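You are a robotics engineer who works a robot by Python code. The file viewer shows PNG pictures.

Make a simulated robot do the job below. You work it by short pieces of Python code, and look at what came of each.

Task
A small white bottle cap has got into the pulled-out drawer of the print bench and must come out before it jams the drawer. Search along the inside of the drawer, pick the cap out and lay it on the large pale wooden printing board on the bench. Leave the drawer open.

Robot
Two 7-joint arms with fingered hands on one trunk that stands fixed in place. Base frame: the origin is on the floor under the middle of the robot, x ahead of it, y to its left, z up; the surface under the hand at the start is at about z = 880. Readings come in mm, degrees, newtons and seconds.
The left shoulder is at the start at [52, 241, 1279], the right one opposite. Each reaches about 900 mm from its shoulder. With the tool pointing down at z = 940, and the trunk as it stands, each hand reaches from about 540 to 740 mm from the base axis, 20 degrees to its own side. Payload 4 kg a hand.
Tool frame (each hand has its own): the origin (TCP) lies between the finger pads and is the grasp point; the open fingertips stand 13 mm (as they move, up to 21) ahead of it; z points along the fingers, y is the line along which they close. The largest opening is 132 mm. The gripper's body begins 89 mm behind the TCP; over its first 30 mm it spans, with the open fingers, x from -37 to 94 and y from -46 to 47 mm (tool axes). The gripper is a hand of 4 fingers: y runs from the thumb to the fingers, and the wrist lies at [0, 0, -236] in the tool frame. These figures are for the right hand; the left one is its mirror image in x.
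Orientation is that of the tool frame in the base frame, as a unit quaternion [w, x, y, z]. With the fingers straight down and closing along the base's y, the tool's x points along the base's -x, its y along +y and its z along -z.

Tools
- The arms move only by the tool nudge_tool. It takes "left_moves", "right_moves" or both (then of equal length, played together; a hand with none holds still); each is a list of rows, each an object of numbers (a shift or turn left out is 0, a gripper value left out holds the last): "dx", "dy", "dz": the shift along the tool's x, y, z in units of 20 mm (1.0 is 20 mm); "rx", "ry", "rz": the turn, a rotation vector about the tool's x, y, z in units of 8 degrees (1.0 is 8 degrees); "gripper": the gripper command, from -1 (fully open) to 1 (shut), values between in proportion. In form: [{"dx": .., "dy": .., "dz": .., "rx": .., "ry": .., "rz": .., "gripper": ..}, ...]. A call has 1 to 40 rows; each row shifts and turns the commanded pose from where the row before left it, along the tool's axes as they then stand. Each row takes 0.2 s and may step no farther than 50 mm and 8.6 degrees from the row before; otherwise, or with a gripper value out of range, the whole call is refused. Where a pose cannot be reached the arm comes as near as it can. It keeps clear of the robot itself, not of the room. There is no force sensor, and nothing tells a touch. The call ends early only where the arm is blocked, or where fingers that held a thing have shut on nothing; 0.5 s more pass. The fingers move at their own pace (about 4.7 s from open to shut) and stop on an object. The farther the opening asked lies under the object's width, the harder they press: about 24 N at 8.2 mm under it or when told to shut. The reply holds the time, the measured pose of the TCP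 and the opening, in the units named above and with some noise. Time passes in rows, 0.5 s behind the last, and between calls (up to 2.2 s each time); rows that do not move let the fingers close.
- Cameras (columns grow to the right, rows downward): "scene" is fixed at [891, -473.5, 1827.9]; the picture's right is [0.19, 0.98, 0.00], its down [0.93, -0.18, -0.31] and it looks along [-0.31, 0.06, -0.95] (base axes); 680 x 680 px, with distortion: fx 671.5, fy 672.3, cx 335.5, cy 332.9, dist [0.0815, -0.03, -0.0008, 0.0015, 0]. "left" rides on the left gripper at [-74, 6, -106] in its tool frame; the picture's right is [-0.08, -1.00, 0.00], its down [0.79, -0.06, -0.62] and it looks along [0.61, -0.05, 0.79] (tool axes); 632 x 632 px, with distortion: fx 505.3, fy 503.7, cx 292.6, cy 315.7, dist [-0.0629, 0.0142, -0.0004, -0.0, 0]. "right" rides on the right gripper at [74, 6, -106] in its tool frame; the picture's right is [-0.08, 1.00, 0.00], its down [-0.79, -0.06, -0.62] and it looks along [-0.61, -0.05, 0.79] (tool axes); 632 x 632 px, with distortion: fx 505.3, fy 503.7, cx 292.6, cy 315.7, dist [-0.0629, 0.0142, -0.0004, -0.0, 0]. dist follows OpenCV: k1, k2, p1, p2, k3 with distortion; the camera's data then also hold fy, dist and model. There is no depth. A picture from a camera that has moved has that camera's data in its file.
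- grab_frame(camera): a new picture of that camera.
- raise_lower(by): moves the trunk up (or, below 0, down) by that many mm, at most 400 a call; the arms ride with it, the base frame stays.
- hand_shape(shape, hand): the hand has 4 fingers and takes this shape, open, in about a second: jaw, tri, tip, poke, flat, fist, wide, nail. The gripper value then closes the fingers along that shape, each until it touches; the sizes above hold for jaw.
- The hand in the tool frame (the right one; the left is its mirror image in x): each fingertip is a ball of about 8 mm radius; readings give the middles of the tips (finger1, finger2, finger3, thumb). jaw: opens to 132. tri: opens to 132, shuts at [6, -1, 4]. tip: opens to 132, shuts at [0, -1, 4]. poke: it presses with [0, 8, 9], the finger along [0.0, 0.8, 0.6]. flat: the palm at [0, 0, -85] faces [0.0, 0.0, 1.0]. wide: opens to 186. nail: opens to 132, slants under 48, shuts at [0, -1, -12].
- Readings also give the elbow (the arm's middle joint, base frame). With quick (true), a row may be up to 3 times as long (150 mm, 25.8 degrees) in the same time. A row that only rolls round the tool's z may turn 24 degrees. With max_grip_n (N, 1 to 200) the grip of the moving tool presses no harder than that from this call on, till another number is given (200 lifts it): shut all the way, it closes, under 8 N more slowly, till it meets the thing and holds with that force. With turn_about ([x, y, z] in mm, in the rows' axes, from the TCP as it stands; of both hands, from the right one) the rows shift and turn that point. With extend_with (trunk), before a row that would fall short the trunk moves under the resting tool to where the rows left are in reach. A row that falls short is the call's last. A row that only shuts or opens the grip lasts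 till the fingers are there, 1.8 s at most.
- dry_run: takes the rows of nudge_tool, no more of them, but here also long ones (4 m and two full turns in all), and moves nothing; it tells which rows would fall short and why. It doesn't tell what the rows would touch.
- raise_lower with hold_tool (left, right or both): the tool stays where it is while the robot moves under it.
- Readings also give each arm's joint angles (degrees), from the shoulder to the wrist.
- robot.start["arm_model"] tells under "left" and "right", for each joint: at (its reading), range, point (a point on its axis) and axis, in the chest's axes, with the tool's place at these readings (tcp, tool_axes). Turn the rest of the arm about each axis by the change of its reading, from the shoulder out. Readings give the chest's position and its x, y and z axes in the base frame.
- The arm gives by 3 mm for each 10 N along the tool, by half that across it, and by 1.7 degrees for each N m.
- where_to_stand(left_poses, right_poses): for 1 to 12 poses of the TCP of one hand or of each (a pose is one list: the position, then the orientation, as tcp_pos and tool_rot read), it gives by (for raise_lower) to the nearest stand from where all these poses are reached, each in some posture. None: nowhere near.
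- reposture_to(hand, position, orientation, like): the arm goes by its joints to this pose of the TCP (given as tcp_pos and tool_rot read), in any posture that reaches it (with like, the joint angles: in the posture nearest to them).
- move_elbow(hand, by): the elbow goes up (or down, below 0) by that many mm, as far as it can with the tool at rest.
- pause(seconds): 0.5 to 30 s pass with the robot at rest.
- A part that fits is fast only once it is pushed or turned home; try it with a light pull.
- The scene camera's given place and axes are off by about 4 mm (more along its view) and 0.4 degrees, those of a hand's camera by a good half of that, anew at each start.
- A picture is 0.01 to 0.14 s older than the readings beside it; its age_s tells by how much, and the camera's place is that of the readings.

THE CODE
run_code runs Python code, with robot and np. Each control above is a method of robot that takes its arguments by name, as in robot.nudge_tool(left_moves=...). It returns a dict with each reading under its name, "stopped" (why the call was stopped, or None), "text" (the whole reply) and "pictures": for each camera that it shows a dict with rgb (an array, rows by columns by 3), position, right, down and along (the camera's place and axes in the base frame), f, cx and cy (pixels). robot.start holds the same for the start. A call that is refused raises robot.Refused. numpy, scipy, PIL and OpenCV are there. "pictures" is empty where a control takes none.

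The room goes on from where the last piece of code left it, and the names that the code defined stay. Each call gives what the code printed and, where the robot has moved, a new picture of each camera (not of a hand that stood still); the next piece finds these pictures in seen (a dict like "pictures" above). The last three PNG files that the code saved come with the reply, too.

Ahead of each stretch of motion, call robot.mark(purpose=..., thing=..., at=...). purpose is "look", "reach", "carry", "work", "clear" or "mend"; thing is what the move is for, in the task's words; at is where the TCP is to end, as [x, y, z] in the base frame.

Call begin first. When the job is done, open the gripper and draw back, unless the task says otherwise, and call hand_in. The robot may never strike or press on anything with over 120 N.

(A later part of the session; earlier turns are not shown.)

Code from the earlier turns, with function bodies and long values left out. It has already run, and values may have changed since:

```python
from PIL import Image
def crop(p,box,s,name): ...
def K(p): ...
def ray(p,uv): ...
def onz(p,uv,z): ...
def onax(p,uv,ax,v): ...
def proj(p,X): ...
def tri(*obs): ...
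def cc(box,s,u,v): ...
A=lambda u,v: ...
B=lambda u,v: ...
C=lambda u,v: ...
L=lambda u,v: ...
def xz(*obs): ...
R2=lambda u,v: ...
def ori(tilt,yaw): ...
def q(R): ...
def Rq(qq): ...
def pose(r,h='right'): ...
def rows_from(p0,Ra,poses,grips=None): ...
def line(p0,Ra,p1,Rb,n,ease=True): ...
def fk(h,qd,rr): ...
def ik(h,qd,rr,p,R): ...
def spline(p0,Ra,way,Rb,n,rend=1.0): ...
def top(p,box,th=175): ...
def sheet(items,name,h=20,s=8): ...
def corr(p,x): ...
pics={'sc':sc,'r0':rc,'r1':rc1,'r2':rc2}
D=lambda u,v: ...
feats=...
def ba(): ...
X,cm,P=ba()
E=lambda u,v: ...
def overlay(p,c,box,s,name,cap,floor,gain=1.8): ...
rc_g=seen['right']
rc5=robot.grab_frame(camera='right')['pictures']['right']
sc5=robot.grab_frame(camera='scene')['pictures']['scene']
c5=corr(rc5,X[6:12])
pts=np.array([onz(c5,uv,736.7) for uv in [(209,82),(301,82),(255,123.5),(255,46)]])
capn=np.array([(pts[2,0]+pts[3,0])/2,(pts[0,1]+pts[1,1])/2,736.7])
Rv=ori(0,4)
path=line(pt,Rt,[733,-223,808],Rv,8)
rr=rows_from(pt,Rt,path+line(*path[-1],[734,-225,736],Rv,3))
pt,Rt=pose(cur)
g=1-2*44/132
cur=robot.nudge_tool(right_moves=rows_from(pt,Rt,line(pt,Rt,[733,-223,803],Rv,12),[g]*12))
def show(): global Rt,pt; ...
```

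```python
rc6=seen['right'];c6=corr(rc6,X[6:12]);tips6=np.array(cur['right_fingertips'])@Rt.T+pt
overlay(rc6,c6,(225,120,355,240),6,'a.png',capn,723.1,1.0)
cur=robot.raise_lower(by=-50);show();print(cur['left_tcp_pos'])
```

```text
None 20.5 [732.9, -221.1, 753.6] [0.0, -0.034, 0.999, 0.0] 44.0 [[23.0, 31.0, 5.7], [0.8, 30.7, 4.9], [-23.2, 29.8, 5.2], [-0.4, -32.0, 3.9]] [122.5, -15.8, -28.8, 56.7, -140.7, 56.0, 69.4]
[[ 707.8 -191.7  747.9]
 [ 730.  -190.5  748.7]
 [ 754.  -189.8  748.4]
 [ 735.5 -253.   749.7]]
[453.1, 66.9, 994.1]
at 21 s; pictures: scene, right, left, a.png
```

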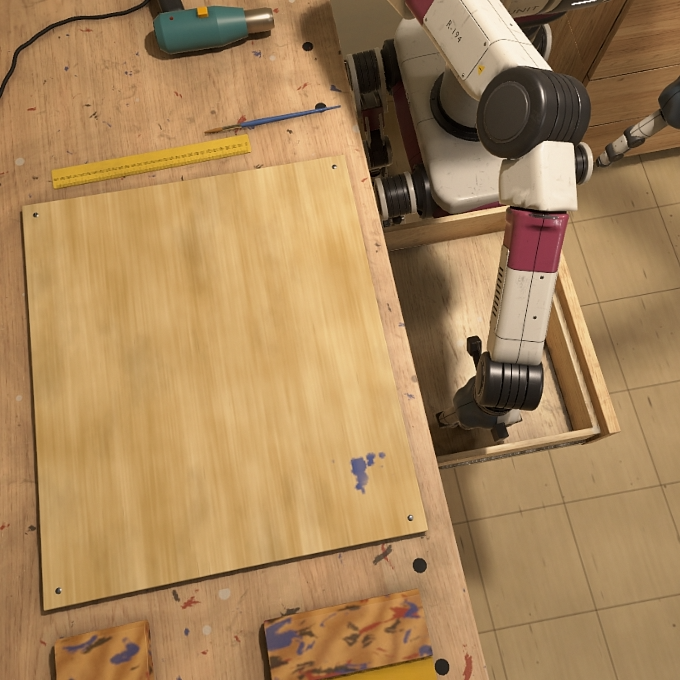

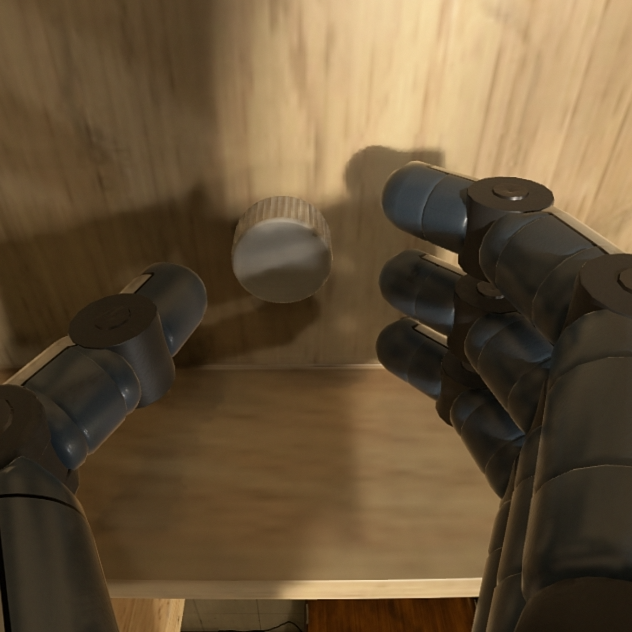

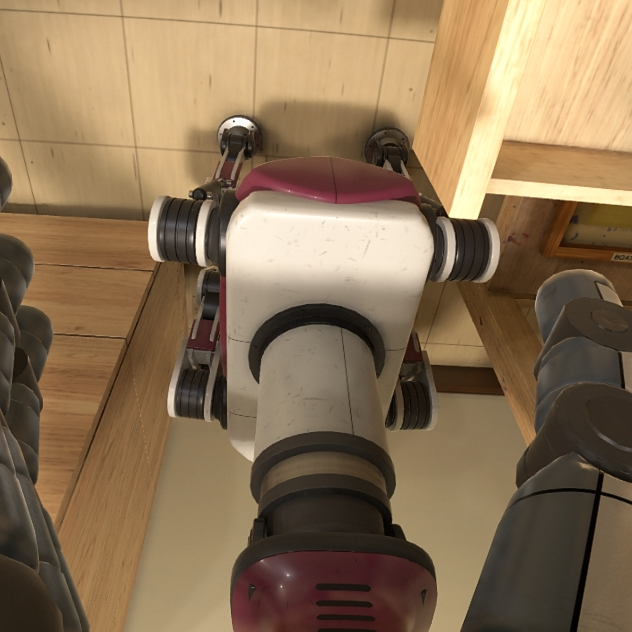

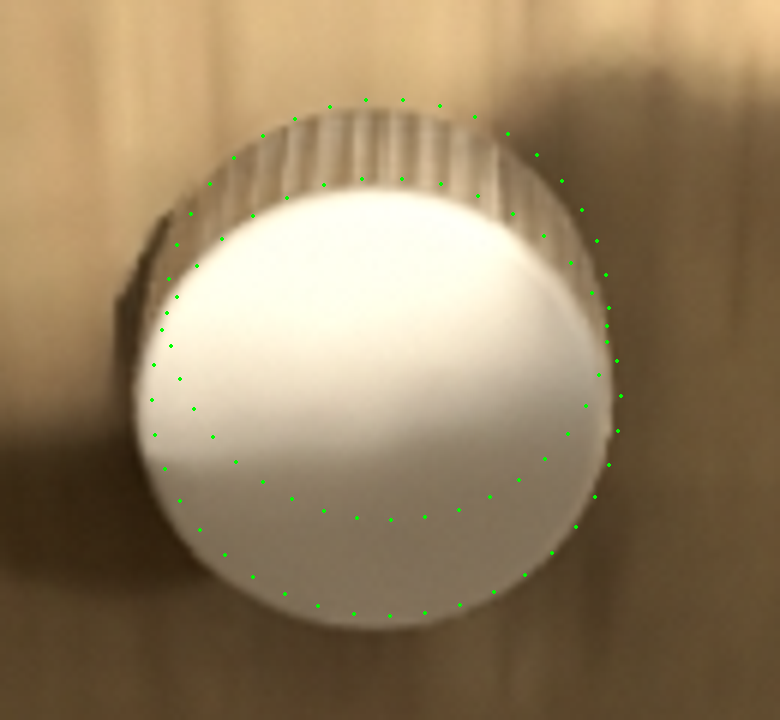

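```python
rc7=seen['right']
F=lambda u,v:cc((225,120),6,u,v);G=lambda u,v:cc((180,0),6,u,v)
def centre_uv(c,uvs,z=736.7):
    p=np.array([onz(c,uv,z) for uv in uvs]);m=np.array([(p[2,0]+p[3,0])/2,(p[0,1]+p[1,1])/2,z]);print(m,p[1,1]-p[0,1],p[3,0]-p[2,0]);return proj(c,m)[0]
c7=corr(rc7,X[6:12])
pics.update(r5=rc5,r6=rc6,r7=rc7)
feats['cap2']={'r5':centre_uv(c5,[G(177,505),G(729,505),G(450,285),G(460,741)]),'r6':centre_uv(c6,[F(135,405),F(613,405),F(375,185),F(375,631)]),'r7':centre_uv(c7,[(232,260),(332.5,260),(282,217),(282,302.5)])}
X,cm,P=ba();capn=P['cap2']
overlay(rc7,cm['r7'],(210,180,360,320),6,'a.png',capn,capn[2]-13.6,1.3)
print(rc7['position']-Rt@[74,6,-106])
```

```text
[ 734.  -225.2  736.7] 28.648975535329413 28.13353392056422
[ 734.7 -225.9  736.7] 28.75981070650431 28.822718349939464
[ 734.2 -223.7  736.7] 28.178730679984767 28.261999999632508
cost 11.715400646156876 [-0.83, 2.22, 3.58, -0.26, -0.01, 0.23, 0.4, -1.54, 1.18, -0.03, -0.04, 0.12]
cap [ 772.7 -220.4  736.8] [1.  0.6 1.2]
s1 [ 329.6 -368.9  896.9] [0.8 0.7 1.1]
s2 [ 869.2 -371.   896.9] [1.1 0.8 1. ]
grey [ 683.  -320.5  881.7] [0.9 0.6 0.9]
blue [ 599.2 -320.4  881.6] [0.8 0.6 0.9]
knot [ 796.9 -161.5  718.1] [28.3 11.3 25.9]
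cap2 [ 735.8 -224.8  734.2] [1.4 0.6 2.1]
[ 733.  -221.7  753.5]
at 21 s; pictures: a.png
```

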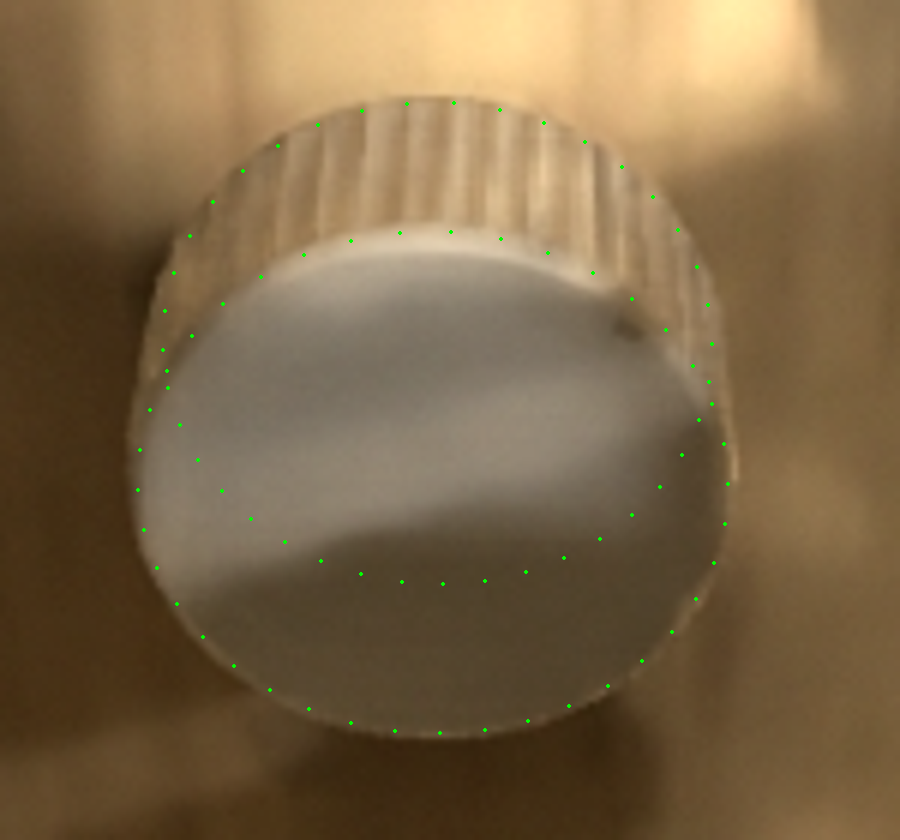

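```python
pt=rc7['position']-Rt@[74,6,-106]
cur=robot.nudge_tool(right_moves=rows_from(pt,Rt,line(pt,Rt,[734.8,-223.8,735.3],Rt,5)));show()
```

```text
None 21.8 [735.5, -225.1, 735.3] [0.0, -0.034, 0.999, 0.0] 44.0 [[23.0, 31.0, 5.7], [0.8, 30.7, 4.9], [-23.2, 29.8, 5.2], [-0.4, -32.0, 3.9]] [119.7, -15.1, -29.4, 54.2, -140.4, 55.7, 69.8]
[[ 710.4 -195.7  729.6]
 [ 732.6 -194.5  730.4]
 [ 756.6 -193.8  730.1]
 [ 738.1 -257.   731.4]]
at 22 s; pictures: scene, right
```

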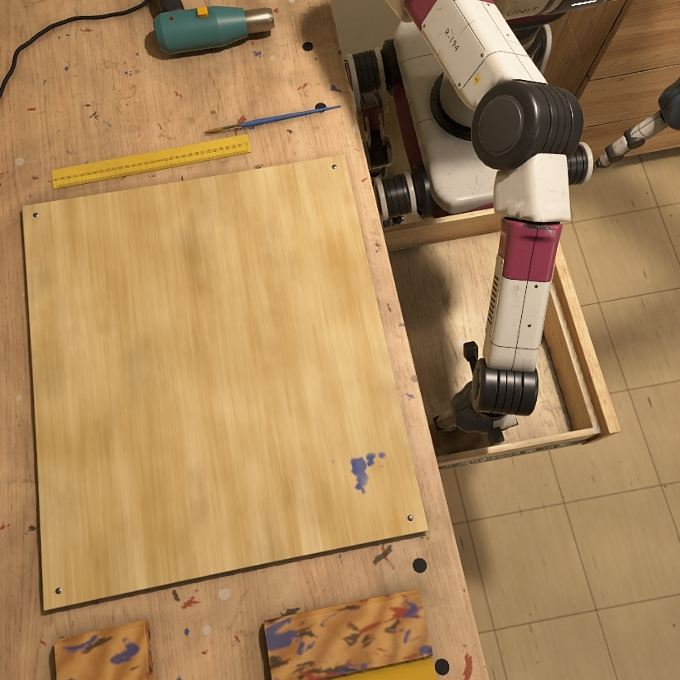

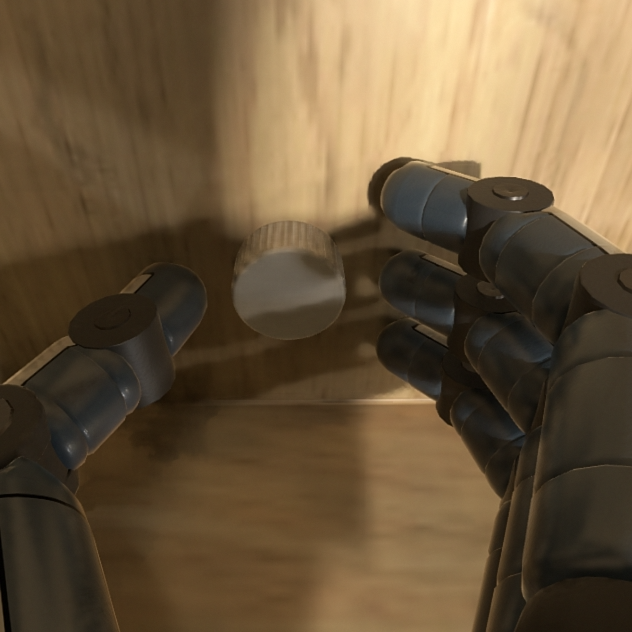

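```python
rc8=seen['right'];c8=corr(rc8,X[6:12]);c7=corr(rc7,X[6:12])
im=Image.new('RGB',(1440,640))
for i,p in enumerate((rc7,rc8)): im.paste(Image.fromarray(p['rgb']).crop((335,135,455,242)).resize((720,642),Image.BICUBIC),(720*i,0))
im.save('a.png')
for z in(733,735,737):
    p=np.array([onz(c8,uv,z) for uv in [(232,293),(345.5,293),(289,246),(289,339.5)]]);m=np.array([(p[2,0]+p[3,0])/2,(p[0,1]+p[1,1])/2,z]);print(m,p[1,1]-p[0,1],Rt.T@(m-(rc8['position']-Rt@[74,6,-106])))
crop(rc8,(130,150,470,410),4,'b.png')
```

```text
[ 737.2 -226.4  733. ] 29.052587037388633 [-1.5 -0.6  1.1]
[ 735.8 -226.4  735. ] 28.50037675056035 [-0.  -0.4 -0.9]
[ 734.3 -226.4  737. ] 27.94816646373212 [ 1.4 -0.3 -2.9]
at 22 s; pictures: a.png, b.png
```

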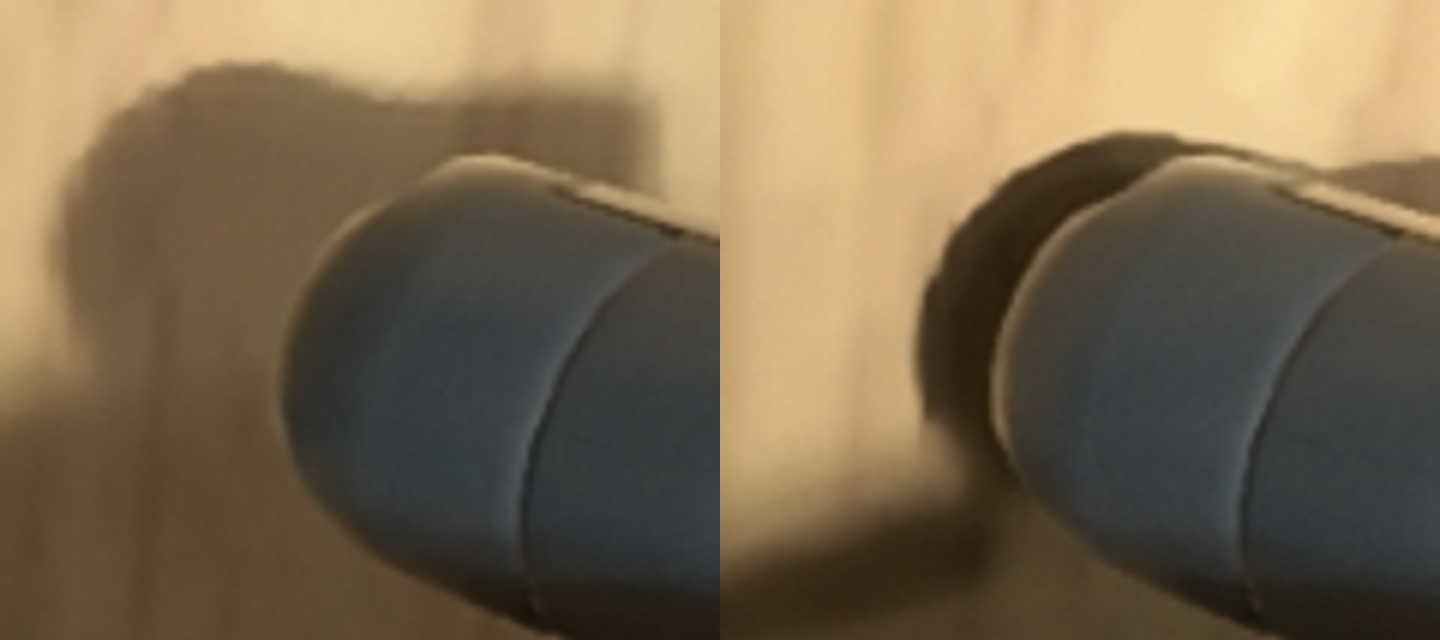

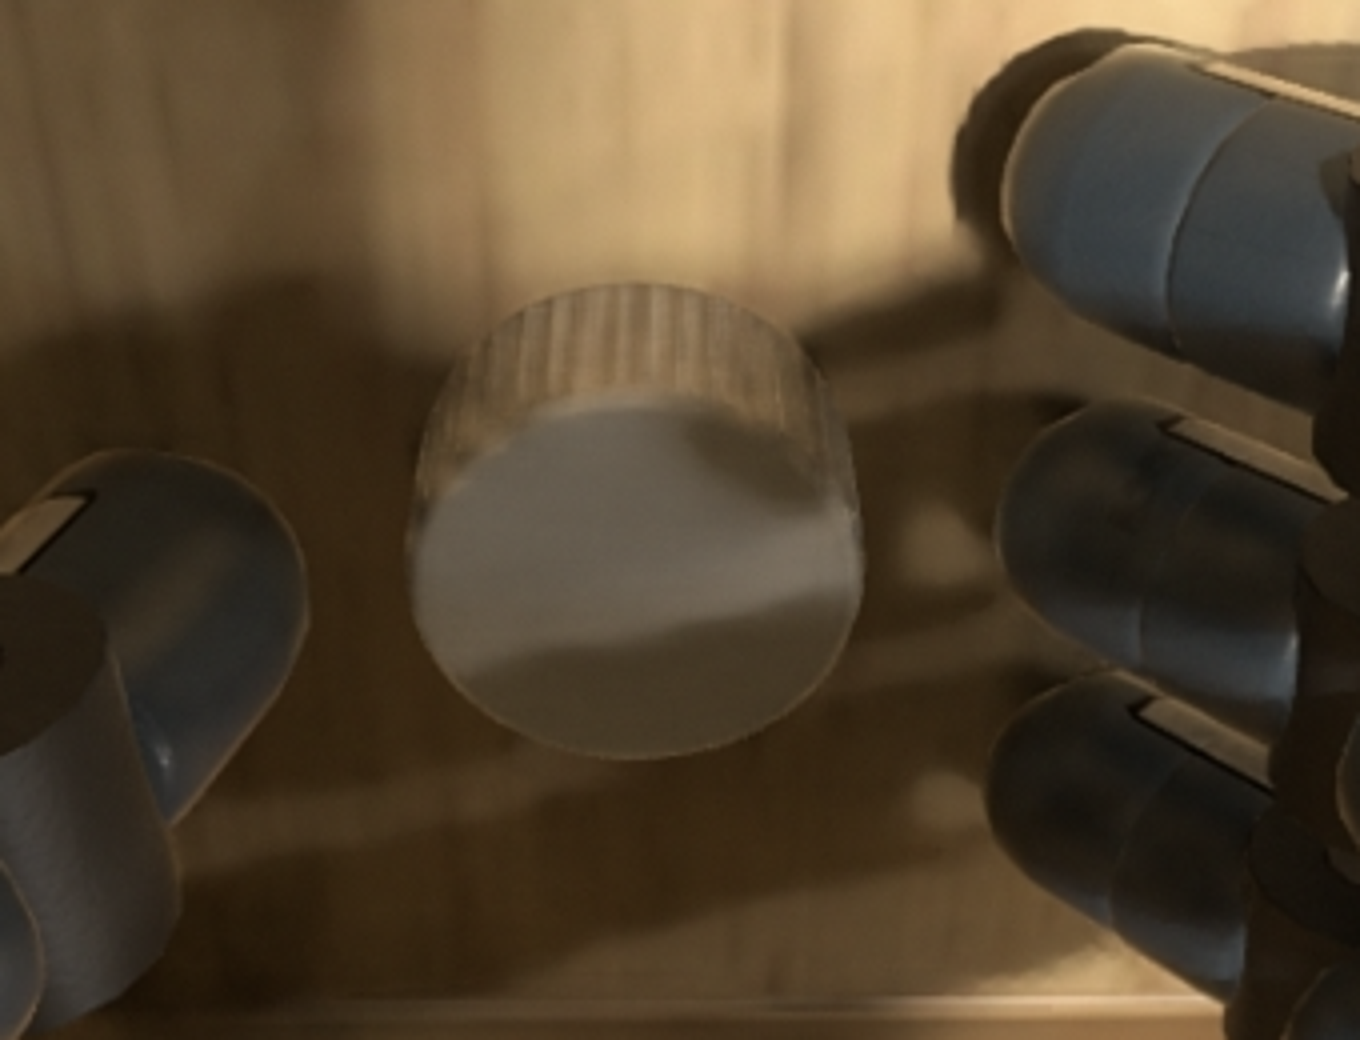

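```python
cur=robot.nudge_tool(right_moves=[{'gripper':1.0}],max_grip_n=6);show()
```

```text
None 24.1 [735.3, -225.3, 735.1] [0.0, -0.034, 0.999, 0.0] 17.3 [[23.6, 3.9, 4.2], [-0.1, 22.8, 4.9], [-22.8, 4.8, 4.3], [0.5, -19.4, 3.9]] [119.7, -15.2, -29.4, 54.3, -140.4, 55.6, 69.8]
[[ 711.5 -223.   730.9]
 [ 733.8 -202.5  730.2]
 [ 757.7 -219.   730.8]
 [ 736.1 -244.7  731.2]]
at 24 s; pictures: scene, right
```

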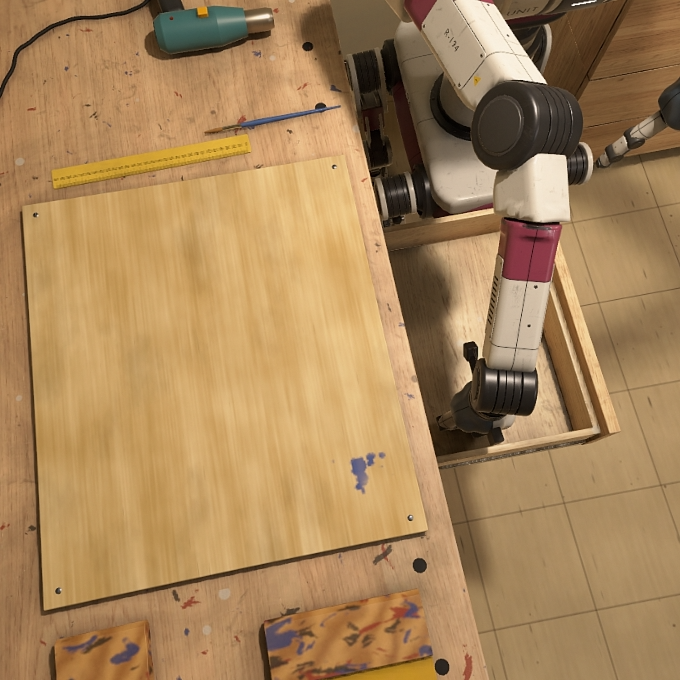

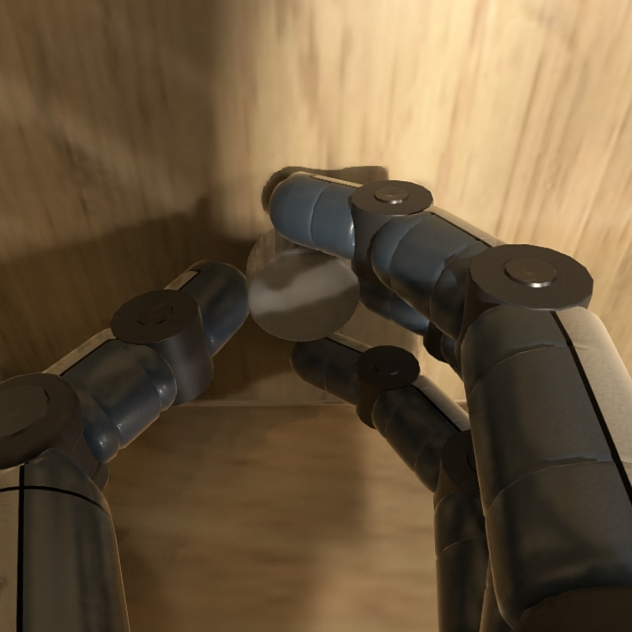

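```python
rc9=seen['right'];print(rc9['position']-Rt@[74,6,-106])
robot.mark(purpose='carry',thing='small white bottle cap',at=[620,-480,909])
cur=robot.nudge_tool(right_moves=rows_from(pt,Rt,line(pt,Rt,pt+[-4,2,32],Rt,4)));show()
```

```text
[ 735.5 -226.1  733.8]
None 25.3 [730.1, -222.6, 769.1] [0.0, -0.034, 0.999, 0.0] 16.4 [[23.6, 3.9, 4.2], [-0.1, 22.8, 4.9], [-22.8, 4.8, 4.3], [0.5, -19.4, 3.9]] [124.7, -16.8, -29.4, 59.0, -139.6, 56.7, 68.3]
[[ 706.3 -220.3  764.9]
 [ 728.6 -199.8  764.2]
 [ 752.5 -216.3  764.8]
 [ 730.9 -242.   765.2]]
at 25 s; pictures: scene, right
```

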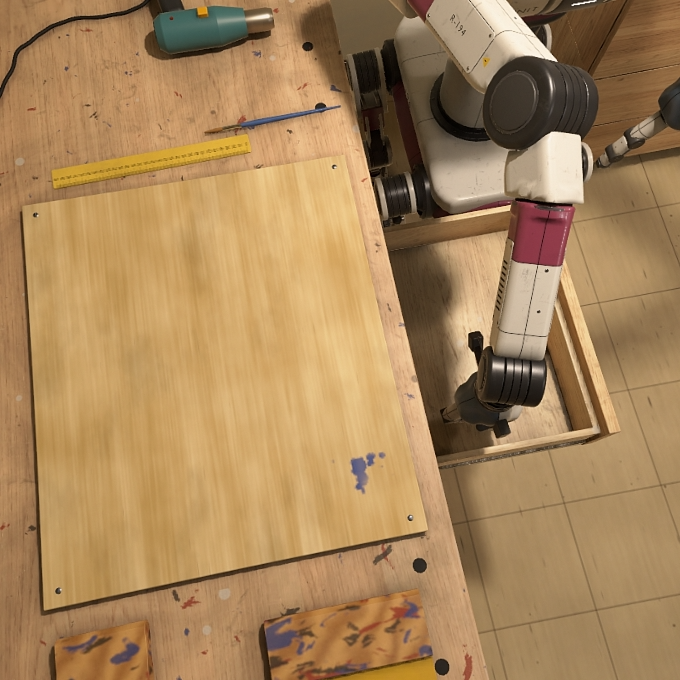

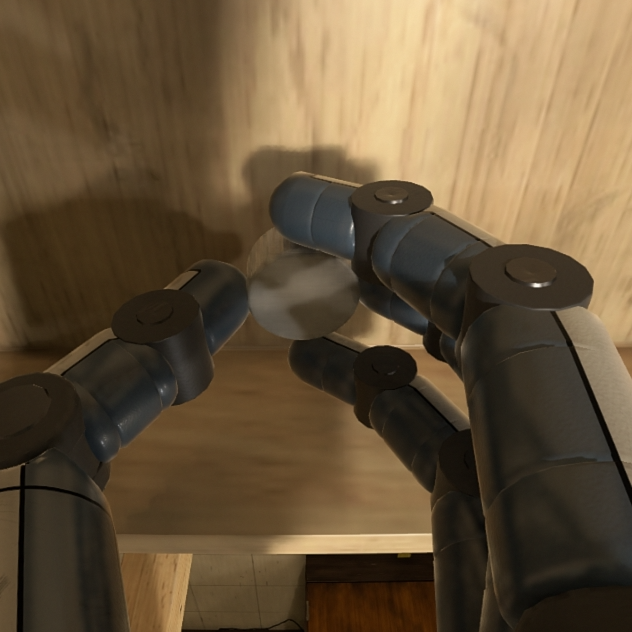

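```python
Rp=ori(0,-4)
path=spline(pt,Rt,[[712,-220,872],[692,-252,942],[665,-360,958],[644,-455,946],[638,-485,924]],Rp,20)
rr=rows_from(pt,Rt,path)
d=robot.dry_run(right_moves=rr);print(d['text'])
print(np.array([p for p,R in path])[:9])
if 'every row is in reach' in d['text']:
    robot.mark(purpose='carry',thing='small white bottle cap',at=[638,-485,909])
    cur=robot.nudge_tool(right_moves=rr);show()
```

```text
every row is in reach
right fingertips at the last pose, as now bent (base frame): [[617.0, -479.0, 918.0], [641.0, -462.0, 917.0], [663.0, -482.0, 918.0], [638.0, -505.0, 919.0]]
[[ 728.8 -221.6  777.5]
 [ 726.9 -220.2  789.9]
 [ 724.3 -218.7  805.8]
 [ 721.1 -217.5  824.9]
 [ 717.1 -217.6  847. ]
 [ 712.1 -220.   871.7]
 [ 705.8 -226.   898.4]
 [ 698.7 -237.   923.9]
 [ 691.2 -254.1  943.6]]
None 29.7 [638.5, -484.4, 920.4] [-0.002, 0.035, 0.999, 0.002] 16.4 [[23.6, 3.9, 4.2], [-0.1, 22.8, 4.9], [-22.8, 4.8, 4.3], [0.5, -19.4, 3.9]] [141.5, 1.6, -45.5, 72.7, -140.2, 66.2, 45.1]
[[ 615.2 -478.8  916.3]
 [ 640.2 -461.6  915.6]
 [ 661.6 -481.2  916. ]
 [ 636.6 -503.7  916.4]]
at 30 s; pictures: scene, right
```

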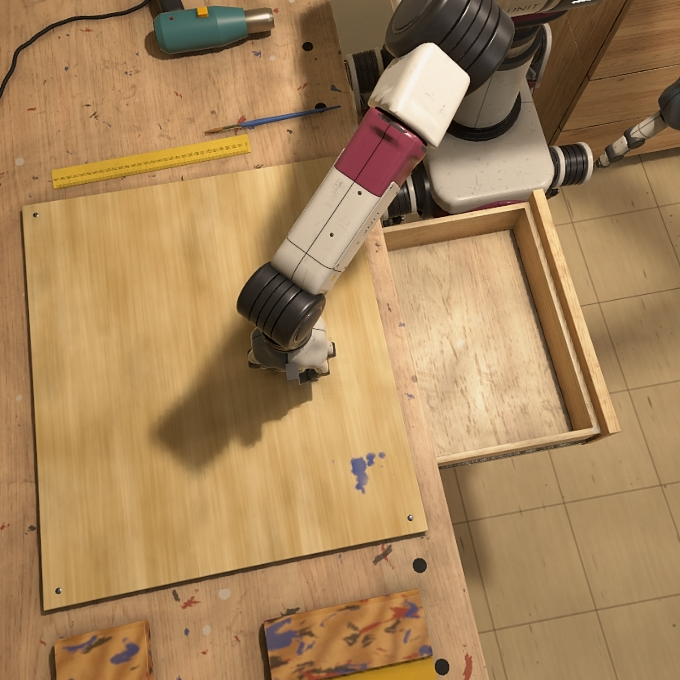

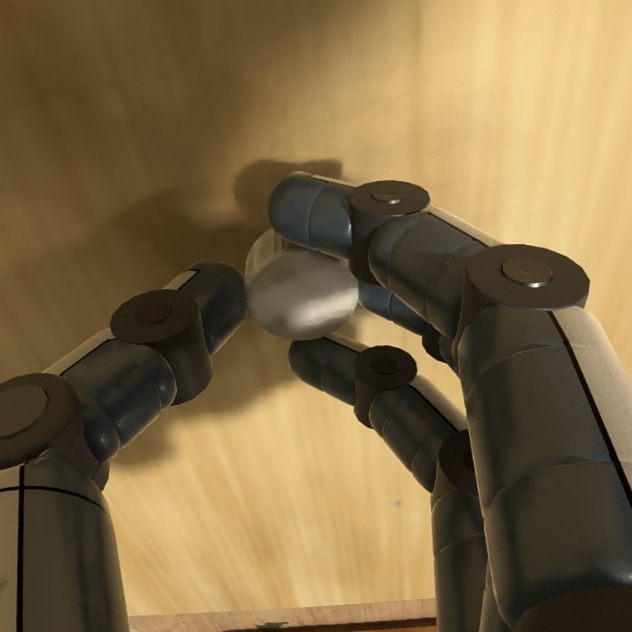

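```python
rc10=seen['right'];ps=rc10['position']-Rt@[74,6,-106];print(ps)
cur=robot.nudge_tool(right_moves=rows_from(ps,Rt,line(ps,Rt,[ps[0],ps[1],908.3],Rt,4)));show()
```

```text
[ 638.5 -485.2  921. ]
None 30.8 [638.9, -485.9, 909.8] [-0.001, 0.035, 0.999, 0.002] 16.6 [[23.6, 3.9, 4.2], [-0.1, 22.8, 4.9], [-22.8, 4.8, 4.3], [0.5, -19.4, 3.9]] [140.3, 1.9, -45.2, 72.8, -139.6, 65.1, 44.7]
[[ 615.6 -480.3  905.7]
 [ 640.6 -463.1  905. ]
 [ 662.  -482.7  905.5]
 [ 637.  -505.2  905.8]]
at 31 s; pictures: scene, right
```

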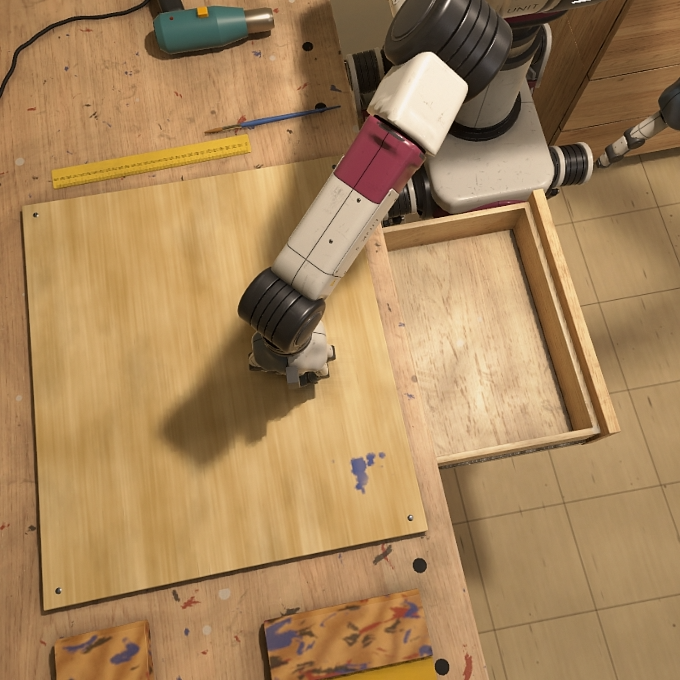

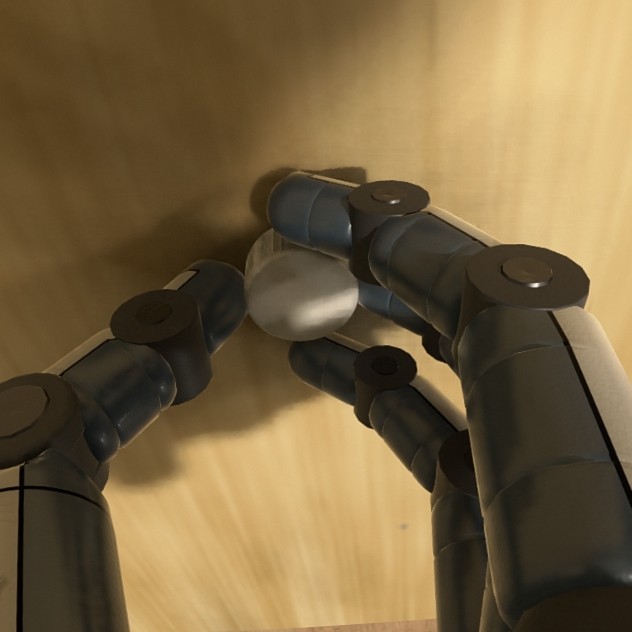

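```python
end=np.array([560,-450,1010.])
robot.mark(purpose='clear',thing='small white bottle cap',at=end.tolist())
g=1-2*55/132
path=spline(pt,Rt,[pt+[0,0,30],pt+[-25,11,72],end],Rt,9)
rr=[{'gripper':g}]+rows_from(pt,Rt,path,[-1]*9)
cur=robot.nudge_tool(right_moves=rr);show()
```

```text
None 34.5 [560.4, -448.5, 1009.4] [0.001, 0.035, 0.999, 0.0] 131.5 [[23.0, 73.7, 4.6], [0.6, 74.6, 5.1], [-22.4, 74.0, 5.1], [-0.1, -75.3, 4.7]] [154.5, -11.4, -54.4, 92.8, -136.8, 71.0, 35.6]
[[ 542.6 -373.4 1004.8]
 [ 565.  -374.  1004.3]
 [ 587.9 -376.2 1004.3]
 [ 555.2 -523.6 1004.7]]
at 34 s; pictures: scene, right
```

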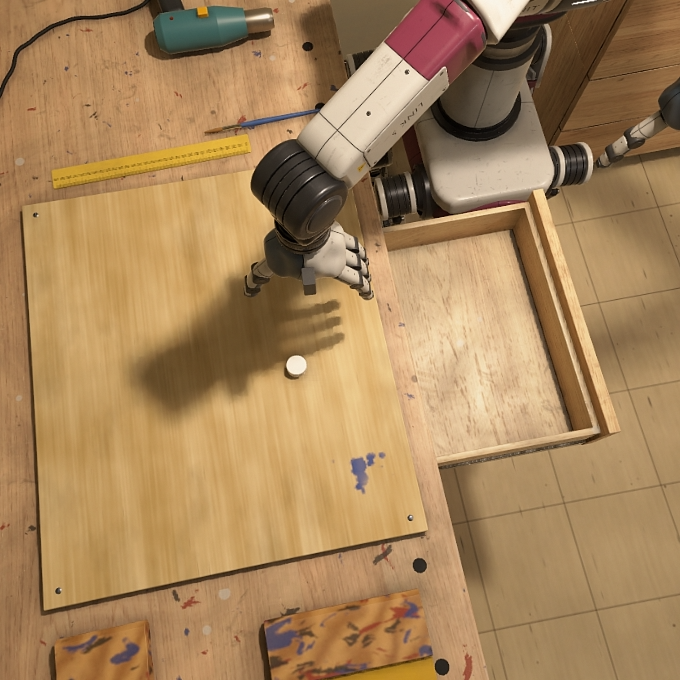

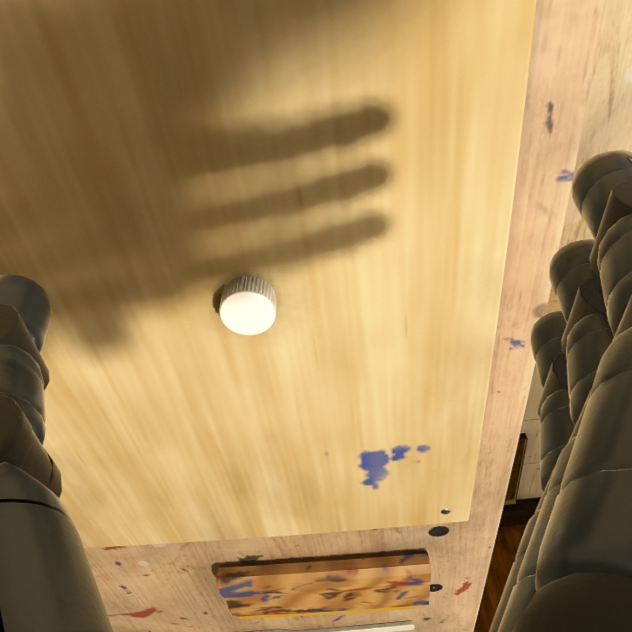

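Request:
hand_in()

```text
Handed in.
```

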